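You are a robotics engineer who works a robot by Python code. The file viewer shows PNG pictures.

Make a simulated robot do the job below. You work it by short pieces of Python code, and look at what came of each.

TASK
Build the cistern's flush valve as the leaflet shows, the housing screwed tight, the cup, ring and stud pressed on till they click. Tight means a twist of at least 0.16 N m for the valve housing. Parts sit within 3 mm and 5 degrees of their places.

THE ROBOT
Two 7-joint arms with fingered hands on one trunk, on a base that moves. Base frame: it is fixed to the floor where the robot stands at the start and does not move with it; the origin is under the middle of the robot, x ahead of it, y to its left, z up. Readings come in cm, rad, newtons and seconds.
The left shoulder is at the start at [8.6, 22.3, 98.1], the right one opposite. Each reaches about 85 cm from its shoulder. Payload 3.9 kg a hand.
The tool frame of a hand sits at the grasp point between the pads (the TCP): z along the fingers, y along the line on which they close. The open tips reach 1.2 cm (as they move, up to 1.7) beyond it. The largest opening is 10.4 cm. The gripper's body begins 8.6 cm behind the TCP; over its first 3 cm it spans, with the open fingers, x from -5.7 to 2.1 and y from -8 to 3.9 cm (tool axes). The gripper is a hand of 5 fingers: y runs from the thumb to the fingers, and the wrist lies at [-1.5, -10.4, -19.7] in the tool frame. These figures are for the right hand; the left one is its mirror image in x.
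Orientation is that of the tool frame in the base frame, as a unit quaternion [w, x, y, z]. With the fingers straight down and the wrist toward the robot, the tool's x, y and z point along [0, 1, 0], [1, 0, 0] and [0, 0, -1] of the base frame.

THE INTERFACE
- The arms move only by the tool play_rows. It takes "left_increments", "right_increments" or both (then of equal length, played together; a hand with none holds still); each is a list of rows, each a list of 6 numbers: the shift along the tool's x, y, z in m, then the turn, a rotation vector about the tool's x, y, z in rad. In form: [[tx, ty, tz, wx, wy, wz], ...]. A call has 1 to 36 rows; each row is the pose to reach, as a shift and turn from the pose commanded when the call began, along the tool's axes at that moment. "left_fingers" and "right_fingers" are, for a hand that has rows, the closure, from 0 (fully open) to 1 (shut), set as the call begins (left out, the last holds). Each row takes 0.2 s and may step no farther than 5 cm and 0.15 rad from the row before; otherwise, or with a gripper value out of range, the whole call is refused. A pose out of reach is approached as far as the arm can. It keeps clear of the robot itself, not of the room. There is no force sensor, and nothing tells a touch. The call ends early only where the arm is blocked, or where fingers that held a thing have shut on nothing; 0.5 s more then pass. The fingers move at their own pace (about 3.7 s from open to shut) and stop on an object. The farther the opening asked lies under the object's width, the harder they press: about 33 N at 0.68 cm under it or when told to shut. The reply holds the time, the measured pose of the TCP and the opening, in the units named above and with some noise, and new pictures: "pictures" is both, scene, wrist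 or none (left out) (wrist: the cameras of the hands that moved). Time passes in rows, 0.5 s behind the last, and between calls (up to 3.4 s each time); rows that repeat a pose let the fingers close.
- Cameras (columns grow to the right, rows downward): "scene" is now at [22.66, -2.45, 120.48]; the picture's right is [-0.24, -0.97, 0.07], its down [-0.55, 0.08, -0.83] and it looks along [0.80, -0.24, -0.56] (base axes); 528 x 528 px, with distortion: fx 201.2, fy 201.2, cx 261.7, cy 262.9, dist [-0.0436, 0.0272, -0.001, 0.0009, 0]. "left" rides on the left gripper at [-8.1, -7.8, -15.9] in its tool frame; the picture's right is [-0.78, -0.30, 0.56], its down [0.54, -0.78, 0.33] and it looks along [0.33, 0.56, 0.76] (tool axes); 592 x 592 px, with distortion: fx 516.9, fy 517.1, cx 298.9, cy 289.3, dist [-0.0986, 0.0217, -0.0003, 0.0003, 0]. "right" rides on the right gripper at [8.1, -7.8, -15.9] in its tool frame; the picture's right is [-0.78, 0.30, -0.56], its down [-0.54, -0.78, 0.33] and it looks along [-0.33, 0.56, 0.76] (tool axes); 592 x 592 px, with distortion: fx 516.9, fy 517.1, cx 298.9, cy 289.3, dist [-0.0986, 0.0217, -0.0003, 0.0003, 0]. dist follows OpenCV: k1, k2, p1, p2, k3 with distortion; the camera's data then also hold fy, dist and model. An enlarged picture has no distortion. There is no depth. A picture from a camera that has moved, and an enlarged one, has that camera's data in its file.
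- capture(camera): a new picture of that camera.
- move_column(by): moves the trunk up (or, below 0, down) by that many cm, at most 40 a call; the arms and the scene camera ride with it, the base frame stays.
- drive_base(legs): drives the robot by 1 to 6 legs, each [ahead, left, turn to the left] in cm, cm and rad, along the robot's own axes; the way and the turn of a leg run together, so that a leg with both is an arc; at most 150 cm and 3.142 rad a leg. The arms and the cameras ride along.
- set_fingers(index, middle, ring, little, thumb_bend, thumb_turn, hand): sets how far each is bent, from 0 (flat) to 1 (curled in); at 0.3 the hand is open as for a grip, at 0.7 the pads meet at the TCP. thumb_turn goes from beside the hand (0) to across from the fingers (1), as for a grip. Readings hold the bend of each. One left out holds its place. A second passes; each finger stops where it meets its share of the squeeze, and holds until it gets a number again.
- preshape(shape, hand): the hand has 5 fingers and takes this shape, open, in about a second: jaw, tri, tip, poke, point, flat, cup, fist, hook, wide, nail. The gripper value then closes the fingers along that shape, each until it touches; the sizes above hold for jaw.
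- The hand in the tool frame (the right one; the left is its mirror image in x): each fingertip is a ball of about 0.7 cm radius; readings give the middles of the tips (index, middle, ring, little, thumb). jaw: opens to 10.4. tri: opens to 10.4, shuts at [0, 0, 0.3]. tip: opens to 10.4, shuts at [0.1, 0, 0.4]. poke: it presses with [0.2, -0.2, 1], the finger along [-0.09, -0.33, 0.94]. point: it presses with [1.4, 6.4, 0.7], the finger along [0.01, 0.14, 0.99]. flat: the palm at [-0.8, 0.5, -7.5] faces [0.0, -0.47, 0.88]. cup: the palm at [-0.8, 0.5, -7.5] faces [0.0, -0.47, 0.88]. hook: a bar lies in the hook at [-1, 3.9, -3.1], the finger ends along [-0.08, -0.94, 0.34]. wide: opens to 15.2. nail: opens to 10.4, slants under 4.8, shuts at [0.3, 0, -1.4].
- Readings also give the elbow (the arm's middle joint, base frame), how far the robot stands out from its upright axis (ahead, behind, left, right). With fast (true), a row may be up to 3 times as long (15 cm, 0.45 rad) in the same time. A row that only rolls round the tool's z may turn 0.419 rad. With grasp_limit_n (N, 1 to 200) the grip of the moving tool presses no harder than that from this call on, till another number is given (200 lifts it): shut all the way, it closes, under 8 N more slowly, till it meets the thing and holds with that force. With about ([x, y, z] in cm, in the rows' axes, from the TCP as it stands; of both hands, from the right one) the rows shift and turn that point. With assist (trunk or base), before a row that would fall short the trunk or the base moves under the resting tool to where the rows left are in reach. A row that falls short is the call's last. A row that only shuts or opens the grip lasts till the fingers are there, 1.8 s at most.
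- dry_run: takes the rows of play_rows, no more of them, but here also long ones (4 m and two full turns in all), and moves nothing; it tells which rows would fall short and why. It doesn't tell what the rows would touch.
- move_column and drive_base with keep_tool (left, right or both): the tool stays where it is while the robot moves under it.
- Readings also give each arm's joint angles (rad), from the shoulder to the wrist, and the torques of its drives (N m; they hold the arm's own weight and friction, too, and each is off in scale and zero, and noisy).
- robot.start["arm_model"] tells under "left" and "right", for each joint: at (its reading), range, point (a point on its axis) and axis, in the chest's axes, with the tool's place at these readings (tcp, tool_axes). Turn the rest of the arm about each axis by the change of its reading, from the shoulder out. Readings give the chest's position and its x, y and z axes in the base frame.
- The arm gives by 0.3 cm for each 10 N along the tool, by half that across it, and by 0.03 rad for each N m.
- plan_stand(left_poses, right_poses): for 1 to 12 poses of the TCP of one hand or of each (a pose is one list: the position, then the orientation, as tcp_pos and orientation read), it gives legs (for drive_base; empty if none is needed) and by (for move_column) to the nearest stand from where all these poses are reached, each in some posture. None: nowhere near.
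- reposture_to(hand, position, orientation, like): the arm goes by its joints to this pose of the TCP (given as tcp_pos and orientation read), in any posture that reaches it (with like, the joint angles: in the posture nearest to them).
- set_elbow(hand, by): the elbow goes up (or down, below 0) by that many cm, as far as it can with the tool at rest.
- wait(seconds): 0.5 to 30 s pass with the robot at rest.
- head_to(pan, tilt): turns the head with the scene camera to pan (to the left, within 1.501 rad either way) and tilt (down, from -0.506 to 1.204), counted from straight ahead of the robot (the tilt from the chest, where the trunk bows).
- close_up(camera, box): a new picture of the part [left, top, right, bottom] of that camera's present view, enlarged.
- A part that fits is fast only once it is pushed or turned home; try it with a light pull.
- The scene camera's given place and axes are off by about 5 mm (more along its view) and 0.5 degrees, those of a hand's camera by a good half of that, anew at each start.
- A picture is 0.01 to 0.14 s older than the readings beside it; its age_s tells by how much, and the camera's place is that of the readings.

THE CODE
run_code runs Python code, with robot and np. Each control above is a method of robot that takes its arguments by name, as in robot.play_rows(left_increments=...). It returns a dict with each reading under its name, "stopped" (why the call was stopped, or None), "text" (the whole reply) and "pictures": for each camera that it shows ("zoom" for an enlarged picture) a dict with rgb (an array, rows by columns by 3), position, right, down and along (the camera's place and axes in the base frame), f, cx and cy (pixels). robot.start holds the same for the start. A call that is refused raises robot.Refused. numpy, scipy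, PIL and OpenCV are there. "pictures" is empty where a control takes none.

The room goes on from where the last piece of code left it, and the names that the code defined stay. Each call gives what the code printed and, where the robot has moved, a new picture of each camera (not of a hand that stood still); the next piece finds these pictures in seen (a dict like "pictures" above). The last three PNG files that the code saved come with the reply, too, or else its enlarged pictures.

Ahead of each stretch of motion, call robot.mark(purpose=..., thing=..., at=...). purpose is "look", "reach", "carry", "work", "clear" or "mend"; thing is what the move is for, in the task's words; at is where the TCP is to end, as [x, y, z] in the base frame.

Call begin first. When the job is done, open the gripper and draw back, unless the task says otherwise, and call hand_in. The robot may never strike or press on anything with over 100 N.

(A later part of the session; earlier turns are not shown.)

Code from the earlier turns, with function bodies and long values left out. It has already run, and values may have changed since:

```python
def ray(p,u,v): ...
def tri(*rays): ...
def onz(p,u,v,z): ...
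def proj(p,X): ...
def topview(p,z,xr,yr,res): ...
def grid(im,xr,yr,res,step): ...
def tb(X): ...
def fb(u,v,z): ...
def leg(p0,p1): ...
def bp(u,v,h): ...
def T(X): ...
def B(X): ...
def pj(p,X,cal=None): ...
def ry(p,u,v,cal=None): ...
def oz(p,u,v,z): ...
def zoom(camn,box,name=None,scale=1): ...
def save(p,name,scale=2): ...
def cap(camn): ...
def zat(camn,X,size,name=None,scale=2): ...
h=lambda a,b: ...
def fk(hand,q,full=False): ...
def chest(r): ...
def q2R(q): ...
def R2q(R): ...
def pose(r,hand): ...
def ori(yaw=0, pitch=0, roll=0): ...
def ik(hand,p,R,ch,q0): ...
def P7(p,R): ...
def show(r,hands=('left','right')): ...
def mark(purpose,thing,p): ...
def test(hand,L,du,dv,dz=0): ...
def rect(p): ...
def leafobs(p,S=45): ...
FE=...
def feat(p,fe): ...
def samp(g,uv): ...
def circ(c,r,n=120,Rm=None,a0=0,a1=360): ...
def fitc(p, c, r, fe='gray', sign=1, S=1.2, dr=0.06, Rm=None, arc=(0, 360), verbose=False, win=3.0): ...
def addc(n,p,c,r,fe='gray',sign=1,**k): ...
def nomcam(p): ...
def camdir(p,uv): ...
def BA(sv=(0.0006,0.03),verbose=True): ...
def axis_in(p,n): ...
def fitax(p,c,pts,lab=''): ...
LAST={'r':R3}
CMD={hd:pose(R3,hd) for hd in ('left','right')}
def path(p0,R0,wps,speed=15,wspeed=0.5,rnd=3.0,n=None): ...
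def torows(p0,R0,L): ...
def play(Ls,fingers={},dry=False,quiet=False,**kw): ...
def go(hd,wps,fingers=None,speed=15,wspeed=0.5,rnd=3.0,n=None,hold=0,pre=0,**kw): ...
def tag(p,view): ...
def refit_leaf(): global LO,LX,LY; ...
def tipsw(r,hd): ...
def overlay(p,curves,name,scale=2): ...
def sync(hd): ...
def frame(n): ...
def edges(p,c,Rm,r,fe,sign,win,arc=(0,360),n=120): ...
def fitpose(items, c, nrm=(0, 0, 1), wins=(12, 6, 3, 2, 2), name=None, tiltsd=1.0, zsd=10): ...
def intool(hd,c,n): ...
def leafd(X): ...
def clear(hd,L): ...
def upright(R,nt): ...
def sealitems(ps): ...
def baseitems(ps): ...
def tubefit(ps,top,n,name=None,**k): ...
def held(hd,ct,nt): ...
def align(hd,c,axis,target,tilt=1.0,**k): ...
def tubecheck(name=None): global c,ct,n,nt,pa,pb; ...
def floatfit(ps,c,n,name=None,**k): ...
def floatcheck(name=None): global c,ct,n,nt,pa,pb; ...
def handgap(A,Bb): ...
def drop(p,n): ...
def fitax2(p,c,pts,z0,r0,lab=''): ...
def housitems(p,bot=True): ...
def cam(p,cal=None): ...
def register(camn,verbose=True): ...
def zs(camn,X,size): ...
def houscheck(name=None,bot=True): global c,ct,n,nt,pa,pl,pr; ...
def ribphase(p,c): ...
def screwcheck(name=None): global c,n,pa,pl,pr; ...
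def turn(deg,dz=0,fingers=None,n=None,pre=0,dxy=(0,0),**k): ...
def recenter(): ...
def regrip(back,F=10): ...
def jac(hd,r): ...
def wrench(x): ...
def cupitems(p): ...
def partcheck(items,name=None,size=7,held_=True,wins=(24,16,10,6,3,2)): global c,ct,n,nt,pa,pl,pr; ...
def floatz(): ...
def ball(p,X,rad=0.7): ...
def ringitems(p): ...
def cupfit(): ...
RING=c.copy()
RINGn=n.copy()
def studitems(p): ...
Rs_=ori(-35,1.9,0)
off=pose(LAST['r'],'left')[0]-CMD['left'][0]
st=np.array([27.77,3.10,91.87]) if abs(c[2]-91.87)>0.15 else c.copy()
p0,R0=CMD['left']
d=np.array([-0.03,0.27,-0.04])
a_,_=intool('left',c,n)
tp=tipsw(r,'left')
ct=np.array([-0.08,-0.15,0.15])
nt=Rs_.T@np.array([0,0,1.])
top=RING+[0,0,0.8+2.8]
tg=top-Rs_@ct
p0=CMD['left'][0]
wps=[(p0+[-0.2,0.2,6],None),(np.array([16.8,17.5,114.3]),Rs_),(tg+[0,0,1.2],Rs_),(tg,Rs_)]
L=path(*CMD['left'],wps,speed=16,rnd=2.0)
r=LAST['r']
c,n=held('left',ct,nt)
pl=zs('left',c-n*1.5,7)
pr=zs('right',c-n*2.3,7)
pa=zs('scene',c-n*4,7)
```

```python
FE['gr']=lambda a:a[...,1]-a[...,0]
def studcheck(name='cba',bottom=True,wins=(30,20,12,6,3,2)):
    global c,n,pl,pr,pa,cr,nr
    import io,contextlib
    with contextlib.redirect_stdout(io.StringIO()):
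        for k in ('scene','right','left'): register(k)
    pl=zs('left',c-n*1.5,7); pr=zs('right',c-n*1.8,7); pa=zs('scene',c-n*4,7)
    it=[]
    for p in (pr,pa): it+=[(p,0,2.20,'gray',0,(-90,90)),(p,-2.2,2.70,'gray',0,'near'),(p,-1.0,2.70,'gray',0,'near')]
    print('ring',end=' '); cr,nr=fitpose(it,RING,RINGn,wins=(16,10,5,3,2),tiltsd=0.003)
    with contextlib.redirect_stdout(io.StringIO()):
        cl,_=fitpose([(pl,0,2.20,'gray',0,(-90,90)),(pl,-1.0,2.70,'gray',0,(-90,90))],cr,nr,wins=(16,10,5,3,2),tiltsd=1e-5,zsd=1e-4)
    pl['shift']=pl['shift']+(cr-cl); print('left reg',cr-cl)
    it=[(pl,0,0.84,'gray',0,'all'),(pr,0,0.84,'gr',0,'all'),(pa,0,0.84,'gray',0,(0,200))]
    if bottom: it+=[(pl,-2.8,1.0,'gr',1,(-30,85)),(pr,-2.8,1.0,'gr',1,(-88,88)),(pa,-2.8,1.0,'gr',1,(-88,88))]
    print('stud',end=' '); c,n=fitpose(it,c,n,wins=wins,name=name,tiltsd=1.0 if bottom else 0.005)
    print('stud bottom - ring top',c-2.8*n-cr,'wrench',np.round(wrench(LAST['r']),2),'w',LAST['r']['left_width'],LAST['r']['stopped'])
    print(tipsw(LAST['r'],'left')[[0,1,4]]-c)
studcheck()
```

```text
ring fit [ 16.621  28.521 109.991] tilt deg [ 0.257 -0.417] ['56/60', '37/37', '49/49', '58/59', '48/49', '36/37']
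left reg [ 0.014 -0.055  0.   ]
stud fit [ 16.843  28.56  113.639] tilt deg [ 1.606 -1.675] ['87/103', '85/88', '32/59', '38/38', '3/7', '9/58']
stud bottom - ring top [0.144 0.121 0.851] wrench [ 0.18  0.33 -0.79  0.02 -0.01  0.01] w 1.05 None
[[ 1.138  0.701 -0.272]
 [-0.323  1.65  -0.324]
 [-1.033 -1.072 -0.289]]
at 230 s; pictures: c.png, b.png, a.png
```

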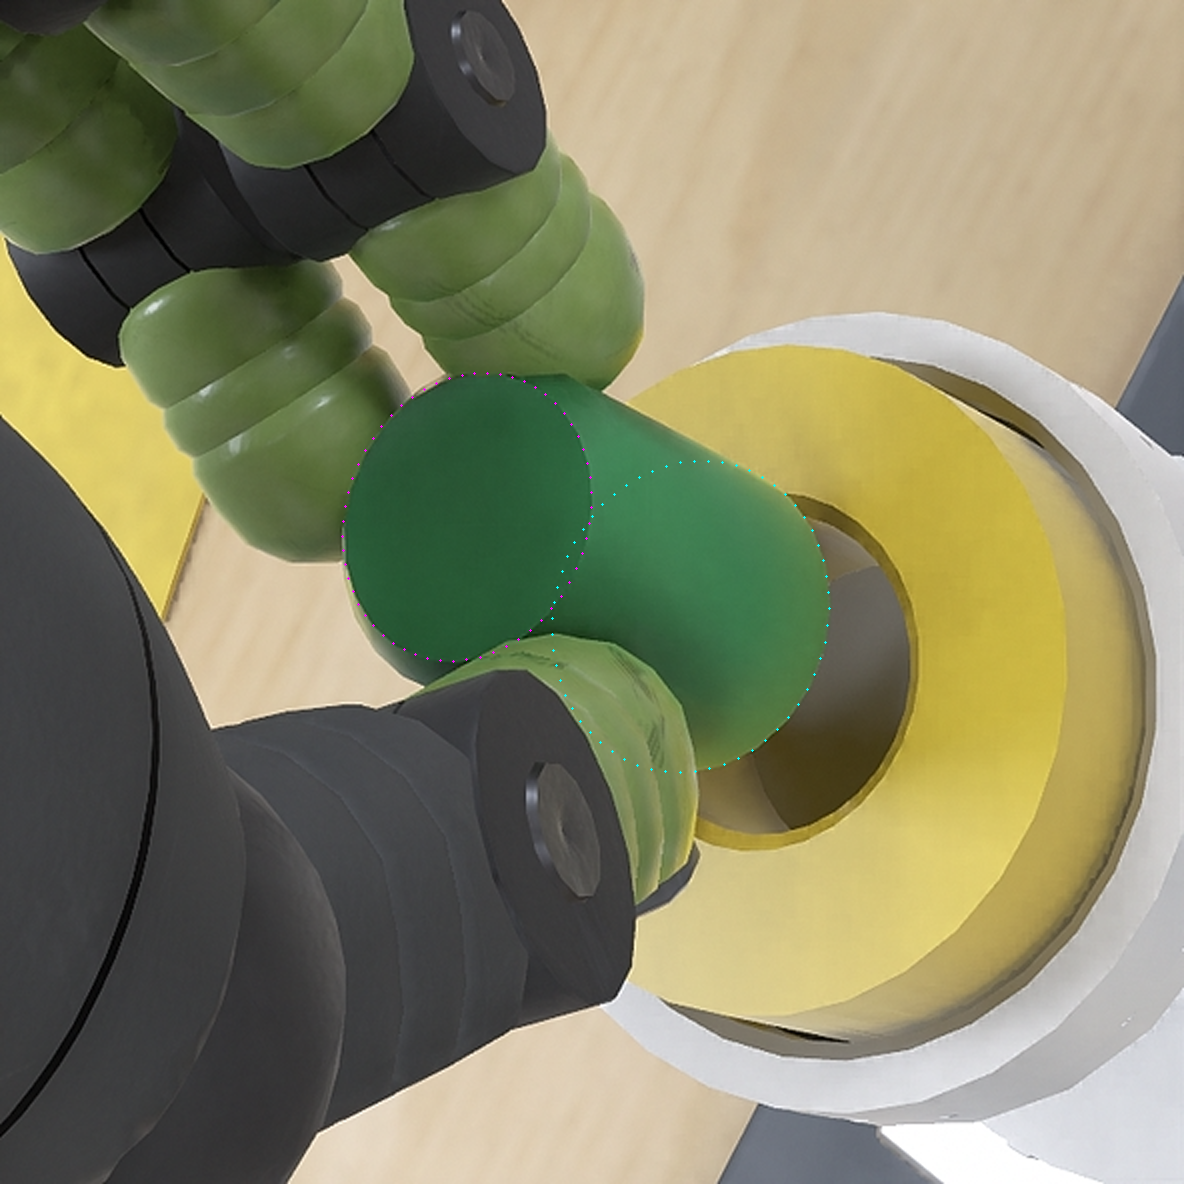

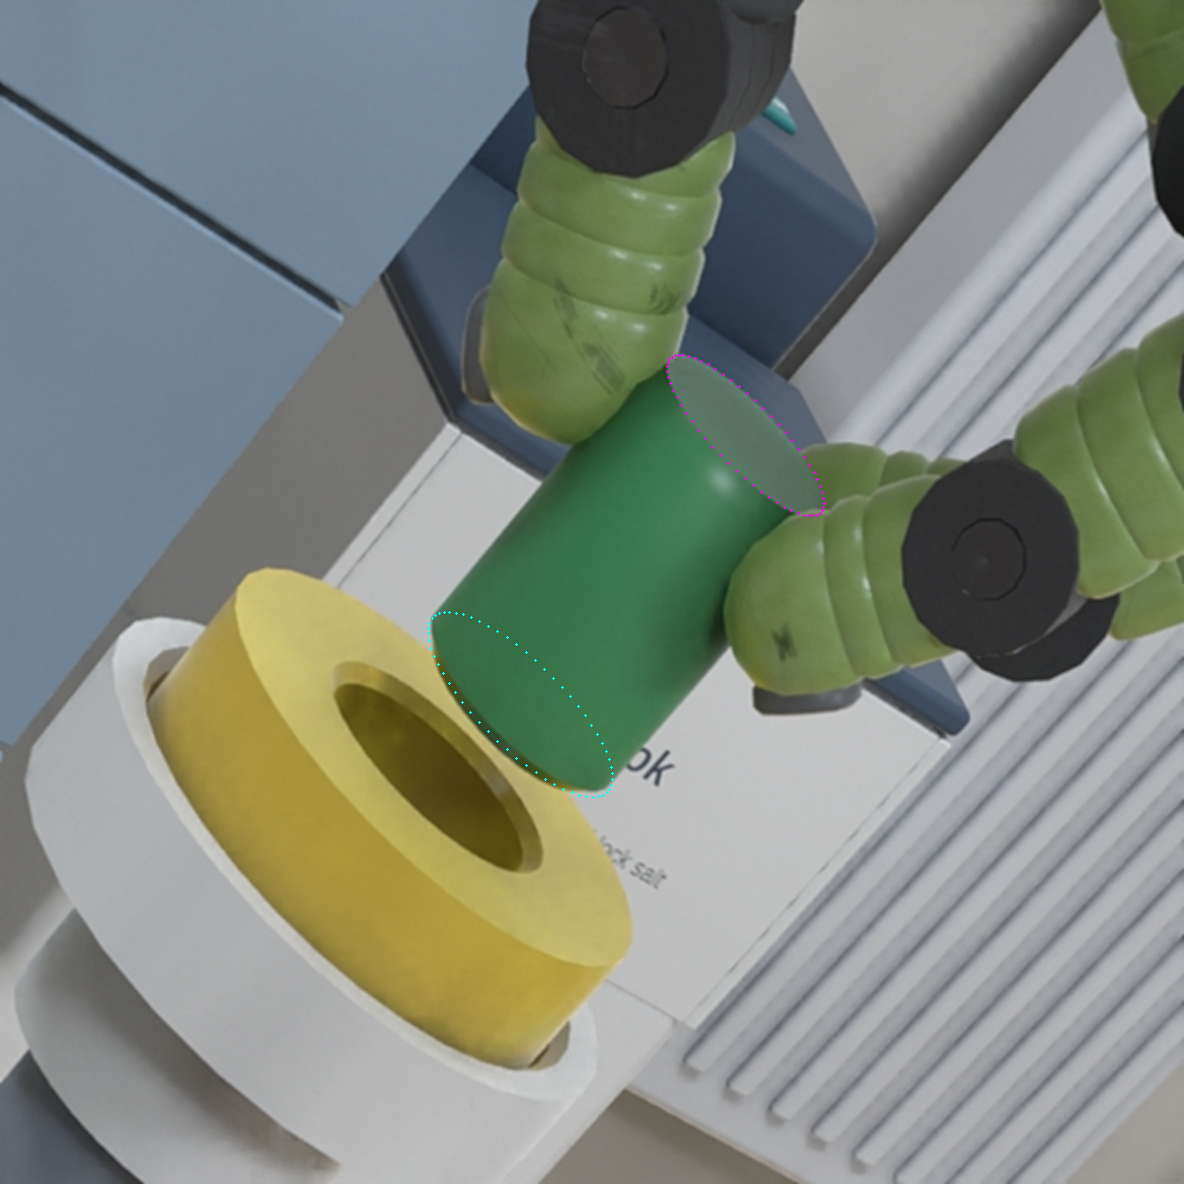

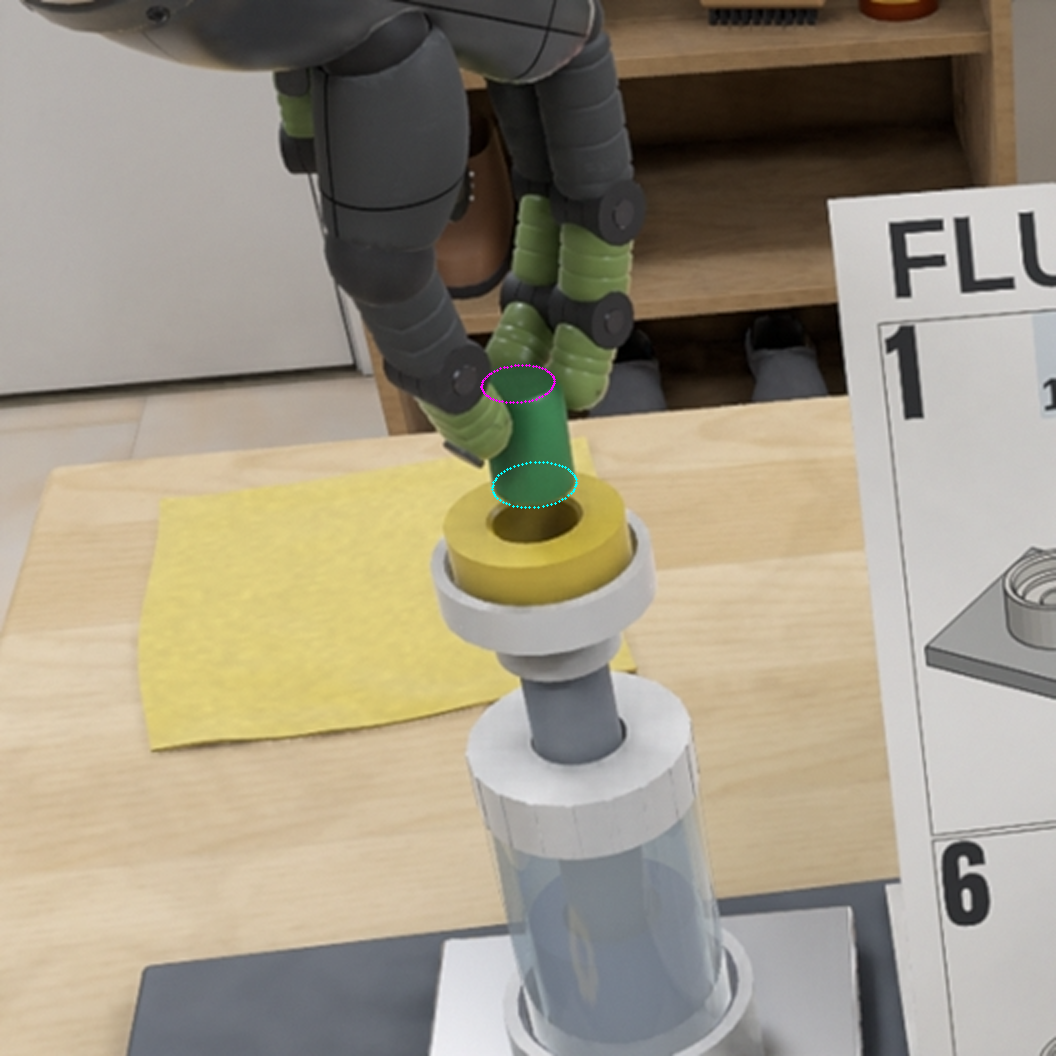

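```python
tgt=np.r_[cr[:2]+[0.02,0],cr[2]+0.13]
align('left',c-2.8*n,n,tgt,tilt=0.85,n=3,quiet=True)
c=tgt+[0,0,2.8]; n=np.array([0,0,1.])
studcheck()
```

```text
ring fit [ 16.617  28.518 109.992] tilt deg [ 0.227 -0.389] ['58/59', '37/37', '49/49', '56/59', '46/47', '35/36']
left reg [ 0.054 -0.065 -0.   ]
stud fit [ 16.492  28.412 112.925] tilt deg [0.425 0.399] ['91/104', '78/85', '35/53', '38/38', '3/10', '38/58']
stud bottom - ring top [-0.145 -0.126  0.133] wrench [0.12 0.06 0.56 0.04 0.02 0.05] w 1.07 None
[[ 1.209  0.666 -0.372]
 [-0.251  1.61  -0.479]
 [-1.01  -0.99  -0.342]]
at 231 s; pictures: scene, left, c.png, b.png, a.png
```

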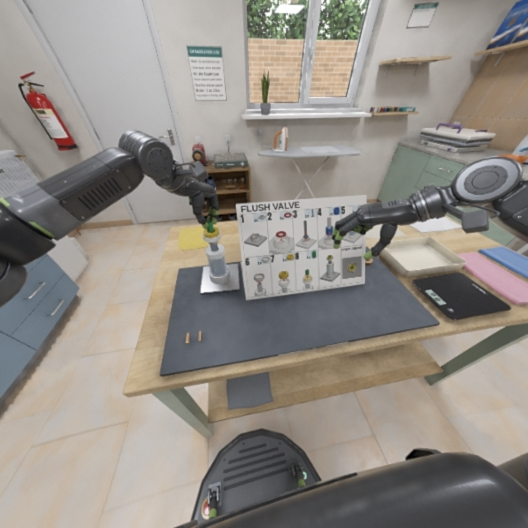

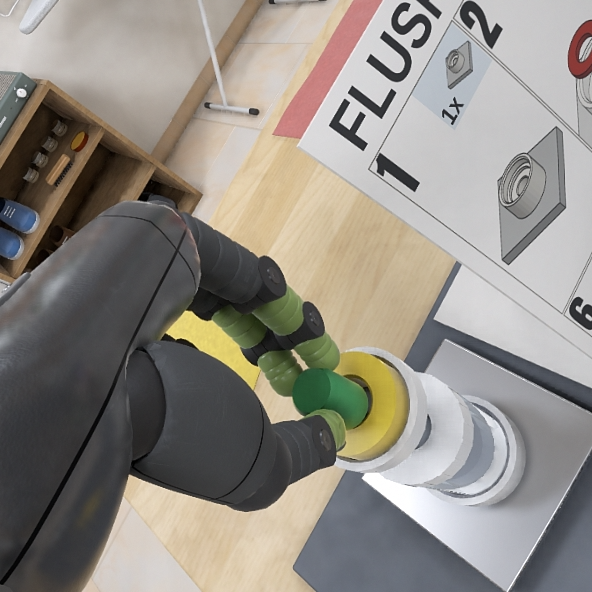

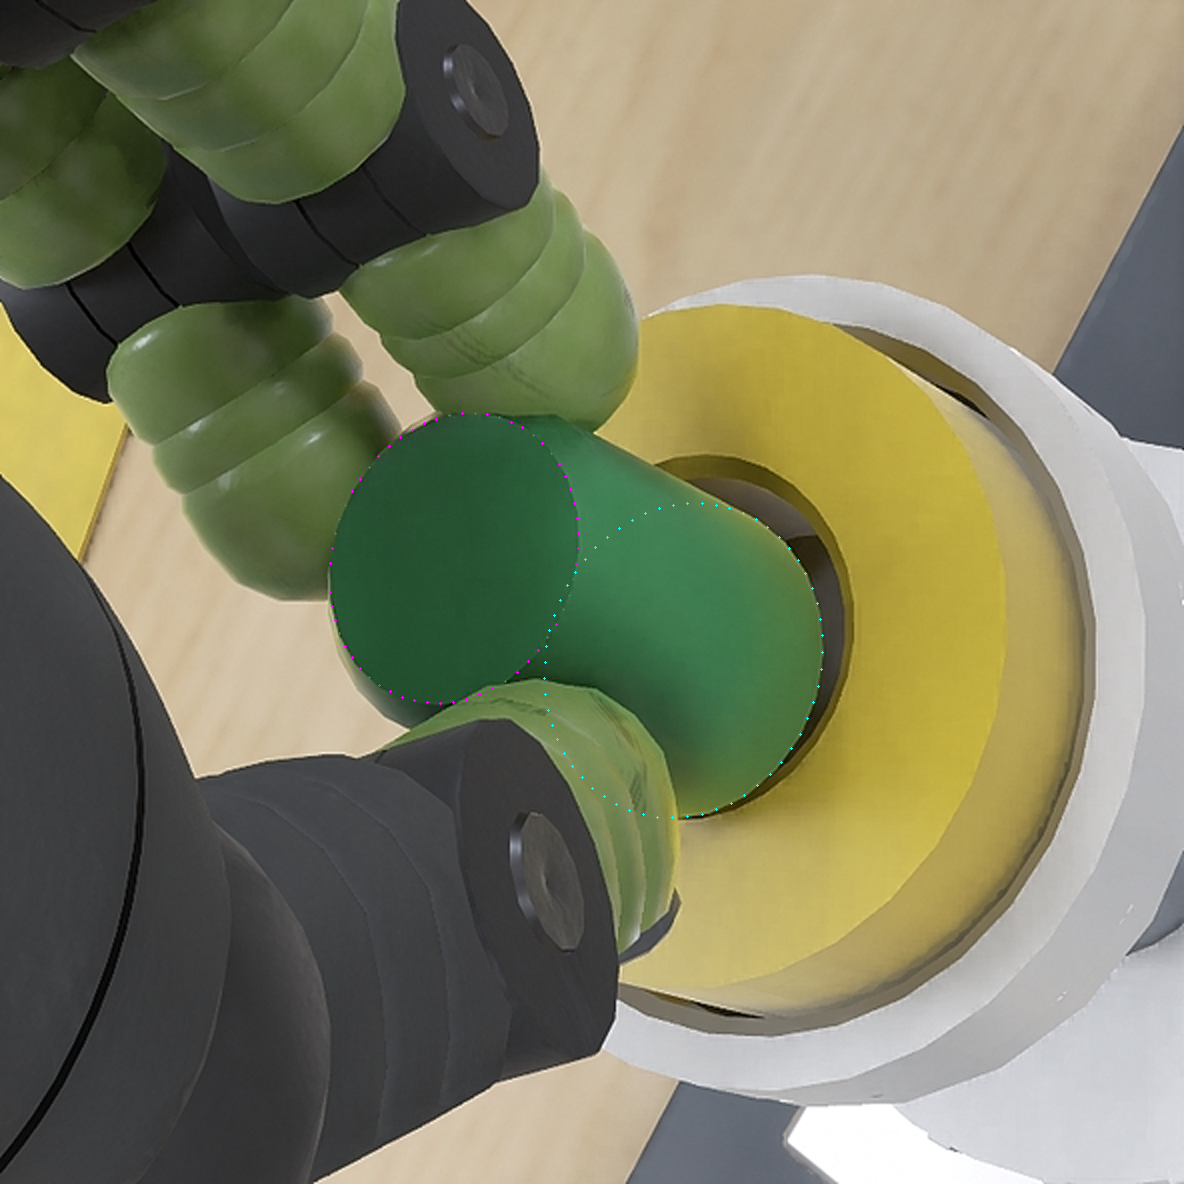

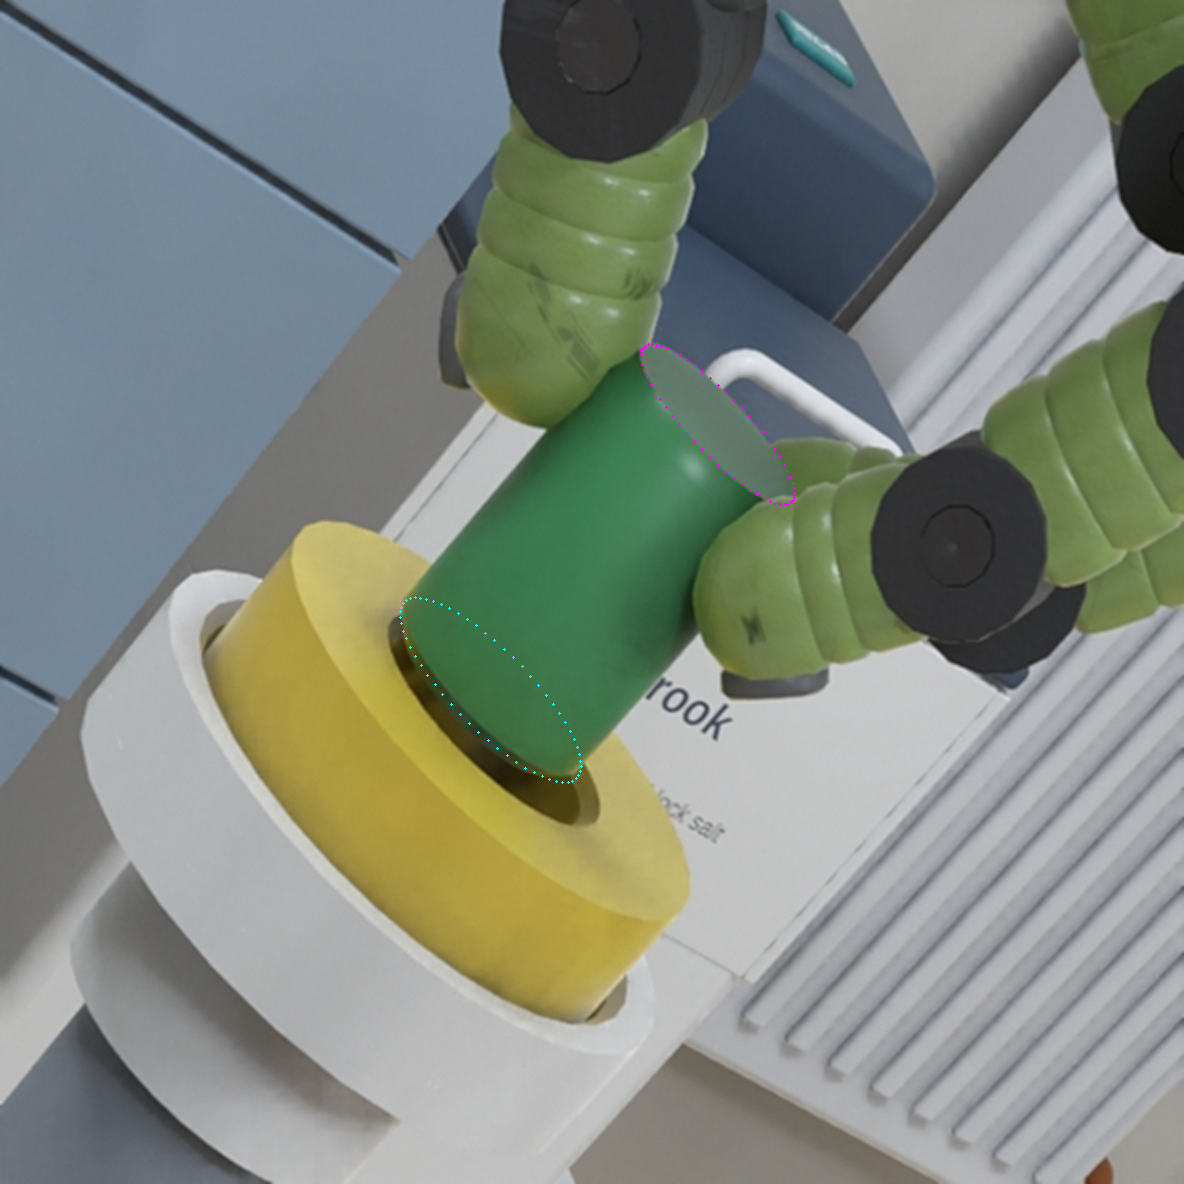

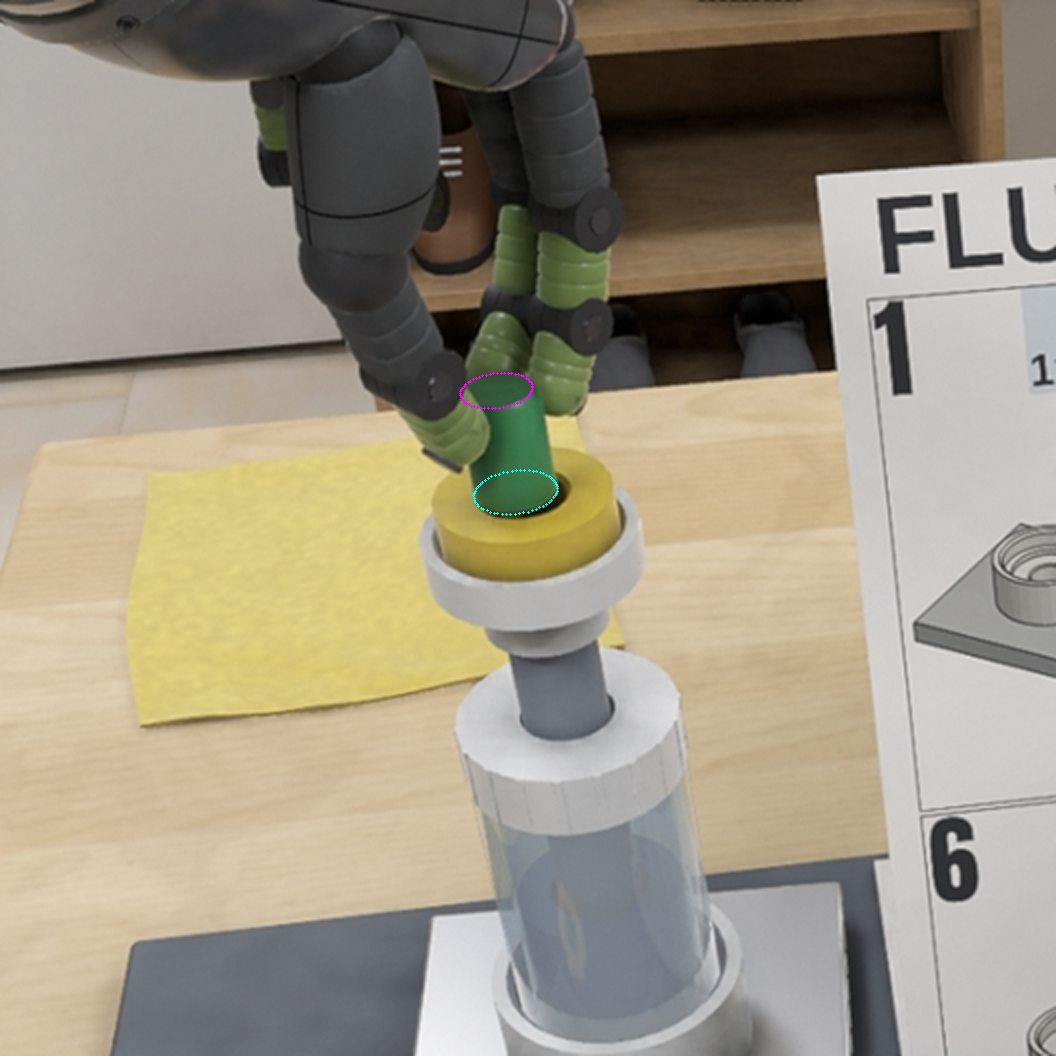

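```python
p0,R0=CMD['left']
mark('work','stud',pose(LAST['r'],'left')[0]+[0.14,0.12,-1.9])
play({'left':[(p0+np.array(d),R0) for d in ([0.13,0.11,-0.03],[0.14,0.12,-0.2],[0.14,0.12,-0.5])]},quiet=True)
c=c+[0.14,0.12,-0.5]
studcheck(bottom=False)
d=c-2.8*n-cr
if d[2]<-0.22 and np.hypot(*(c-cr)[:2])<0.15:
    p0,R0=CMD['left']; D=1.62+d[2]
    play({'left':[(p0+np.array([0.02,0.04,-D])*s,R0) for s in (0.25,0.55,0.82,1)]},quiet=True)
    c=c+[0,0,-D]
    studcheck(bottom=False)
```

```text
ring fit [ 16.727  28.485 110.002] tilt deg [ 0.661 -0.558] ['56/59', '40/40', '44/44', '55/56', '48/49', '37/38']
left reg [-0.019 -0.029  0.   ]
stud fit [ 16.774  28.515 112.462] tilt deg [-0.145  1.976] ['90/105', '80/81', '19/56']
stud bottom - ring top [ 0.055 -0.066 -0.339] wrench [ 0.01  0.09  0.39 -0.02 -0.01  0.01] w 0.95 None
[[ 1.284  0.647 -0.219]
 [-0.177  1.591 -0.326]
 [-0.936 -1.01  -0.189]]
ring fit [ 16.657  28.445 109.999] tilt deg [ 0.551 -0.783] ['53/55', '38/39', '47/48', '36/48', '46/49', '38/39']
left reg [-0.04  -0.048  0.   ]
stud fit [ 16.658  28.454 111.3  ] tilt deg [-0.898  1.687] ['90/100', '83/84', '3/36']
stud bottom - ring top [ 0.045 -0.073 -1.497] wrench [-0.23 -0.71 -0.82  0.    0.03 -0.05] w 0.94 None
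[[ 1.27   0.706 -0.337]
 [-0.191  1.65  -0.444]
 [-0.95  -0.95  -0.307]]
at 233 s; pictures: scene, left, c.png, b.png, a.png
```

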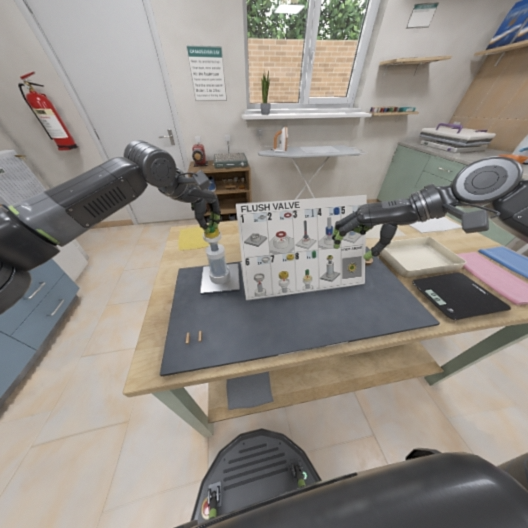

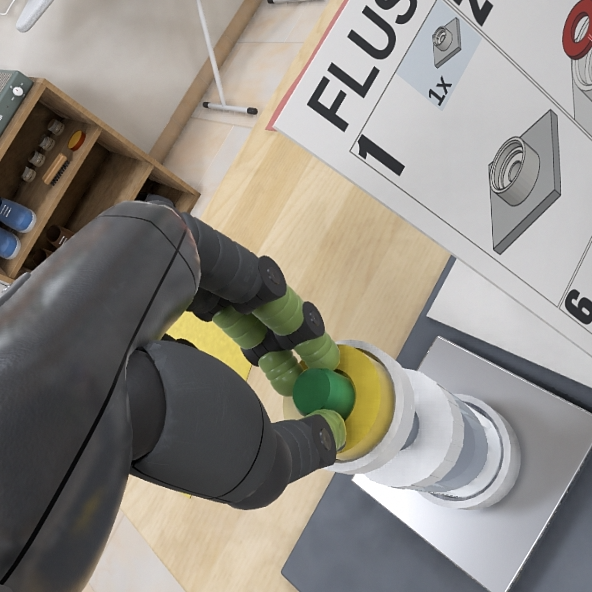

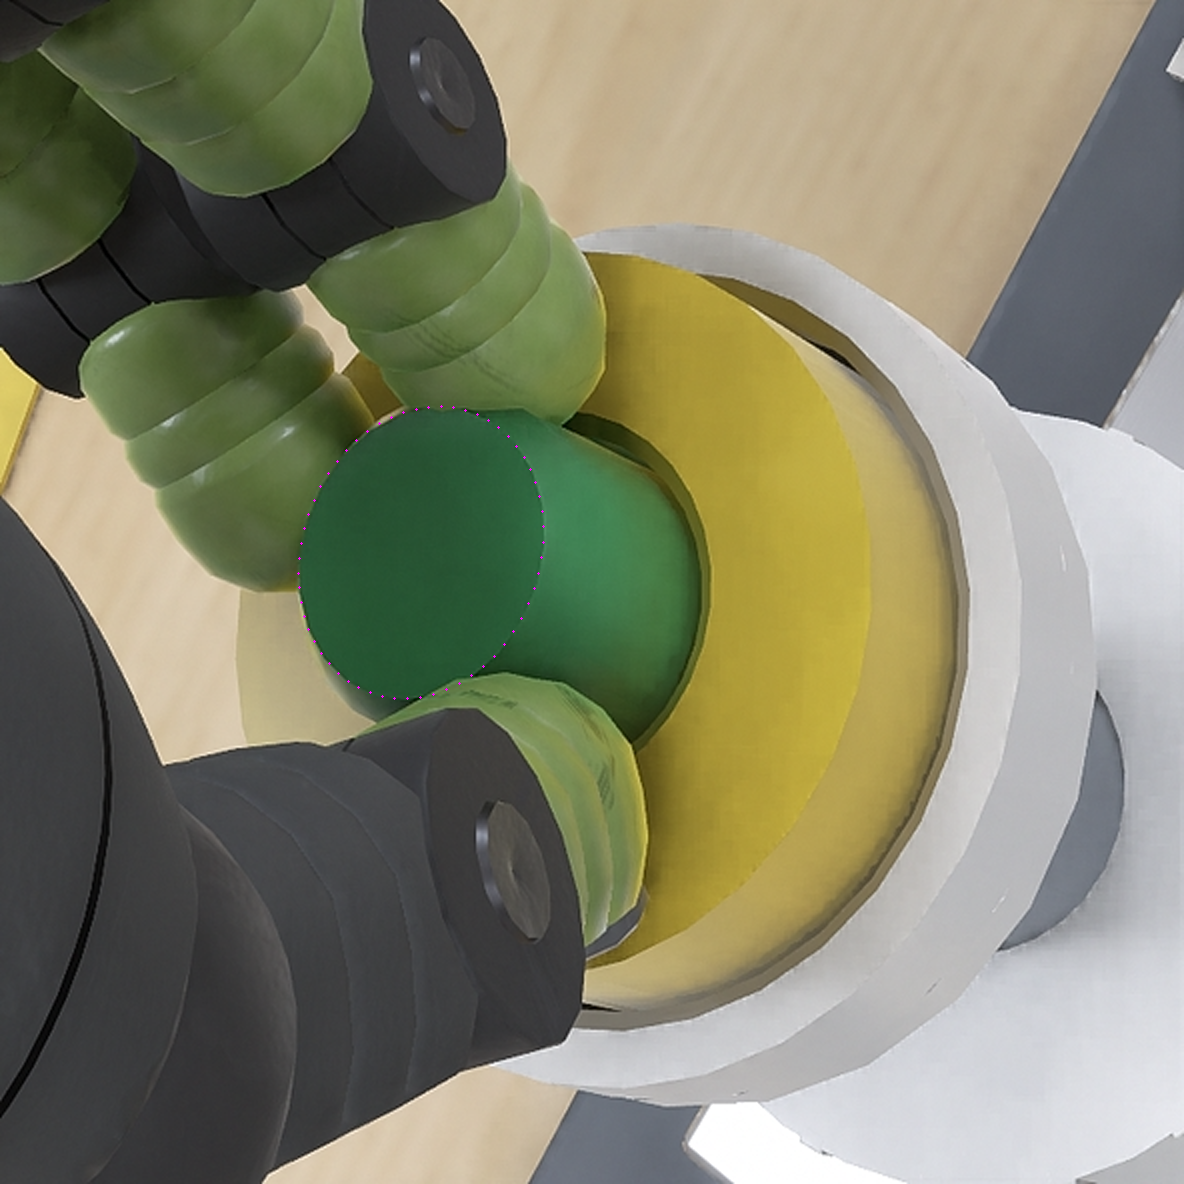

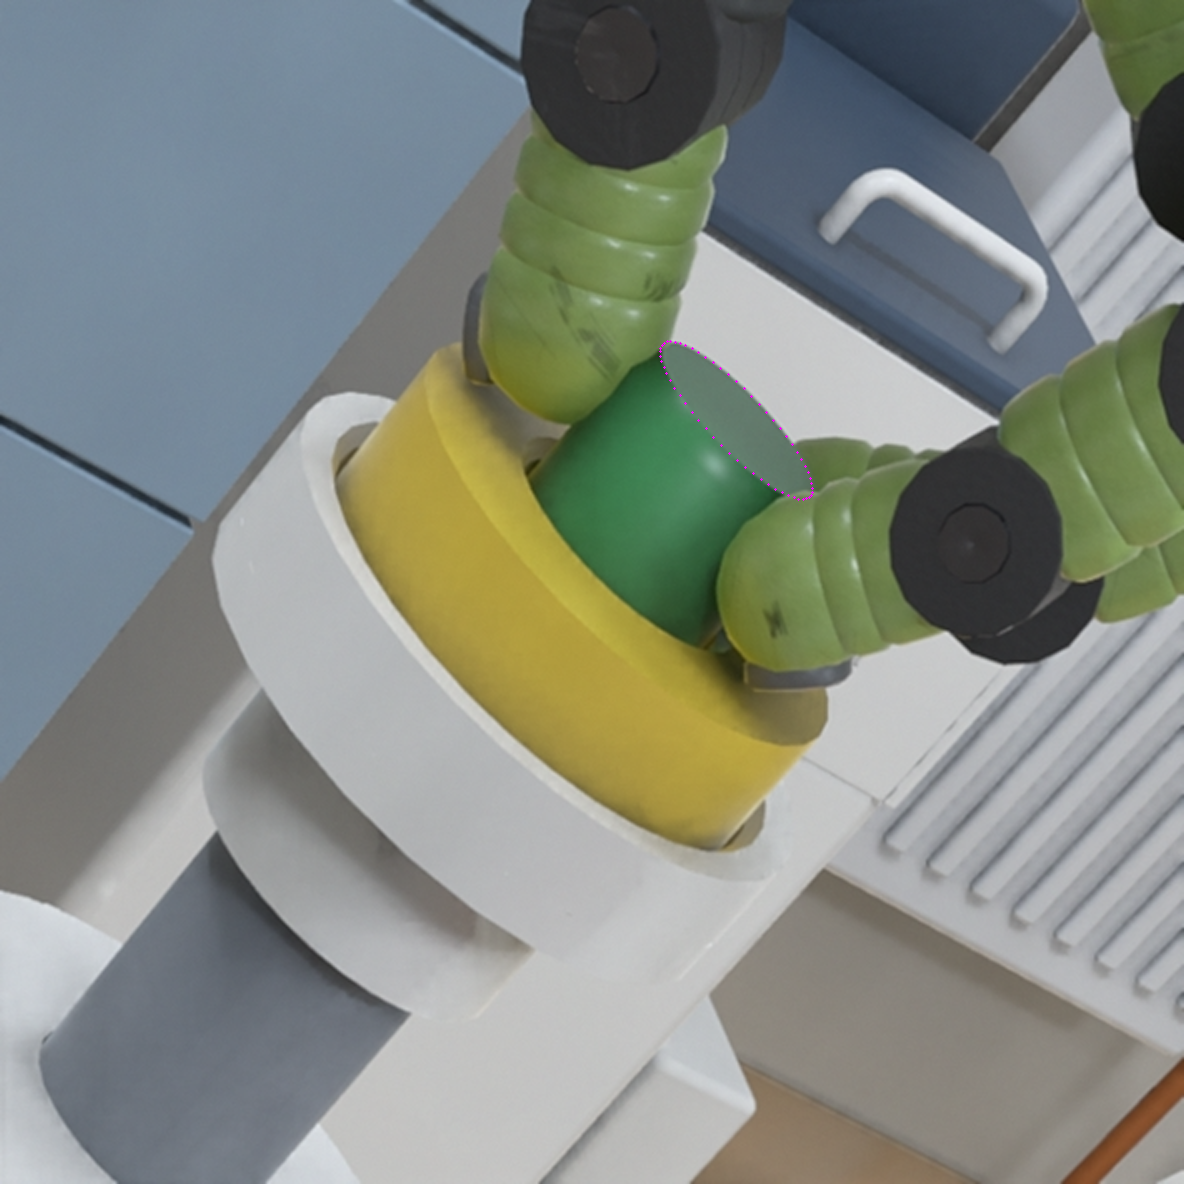

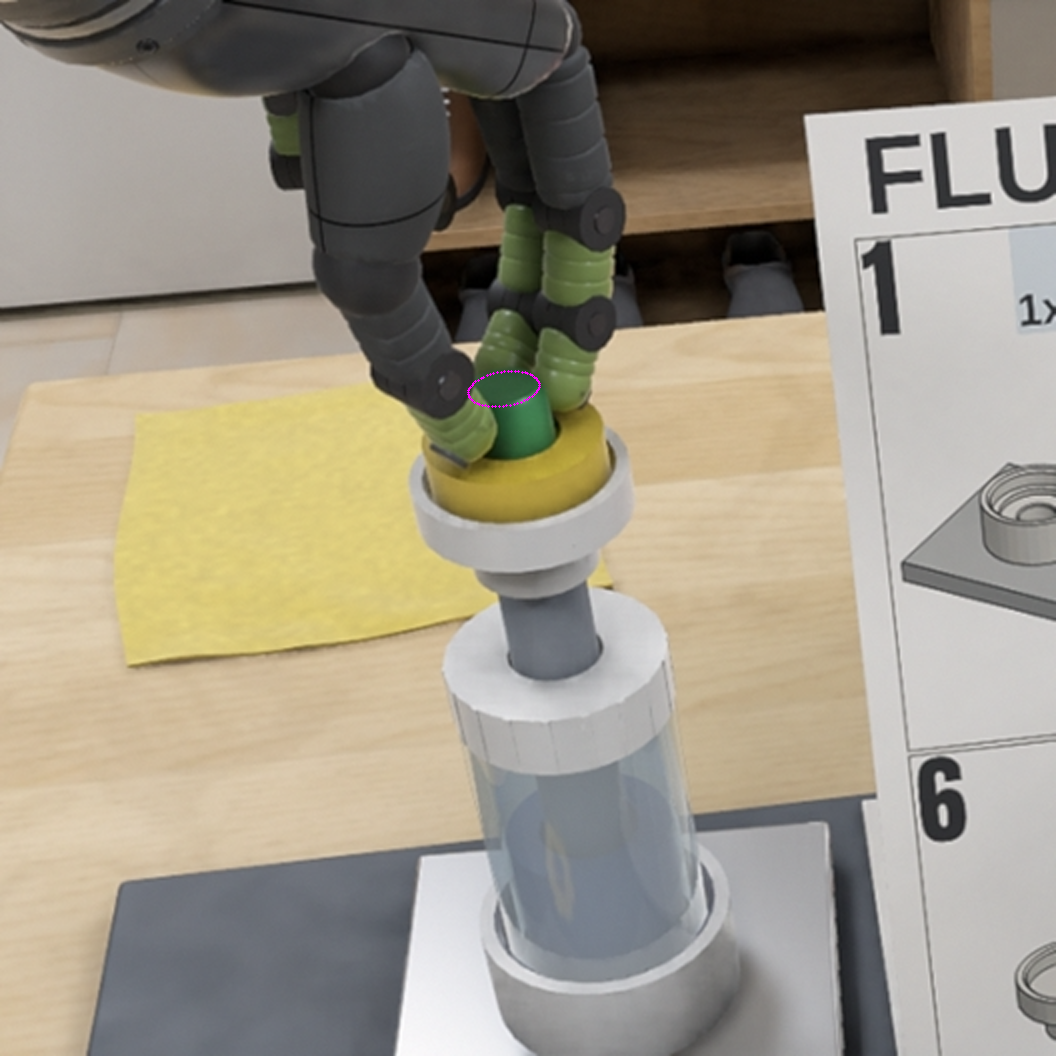

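```python
p0,R0=CMD['left']
mark('work','stud',pose(LAST['r'],'left')[0]+[0,0.08,0.1])
play({'left':[(p0+np.array([0,0.05,0.08]),R0),(p0+np.array([0,0.08,0.18]),R0)]},{'left':0.78},quiet=True)
c=c+[0,0.05,-0.17]; n=np.array([0,0,1.])
studcheck(bottom=False)
print(pose(LAST['r'],'left')[0]); intool('left',c,n);
```

```text
ring fit [ 16.616  28.641 109.978] tilt deg [ 0.257 -0.059] ['48/48', '41/42', '47/47', '37/52', '38/48', '27/32']
left reg [-0.053 -0.039  0.   ]
stud fit [ 16.66   28.619 111.185] tilt deg [-0.094  0.119] ['95/105', '112/113', '40/55']
stud bottom - ring top [ 0.049 -0.027 -1.594] wrench [ 0.38  0.49 -0.99  0.01  0.02  0.02] w 2.14 None
[[ 1.676  1.205 -0.335]
 [ 0.314  2.174 -0.307]
 [-1.199 -1.57  -0.252]]
[ 16.591  28.69  111.29 ]
in tool [-0.094 -0.021  0.108] [-0.029  0.025 -0.999]
at 235 s; pictures: scene, left, c.png, b.png, a.png
```

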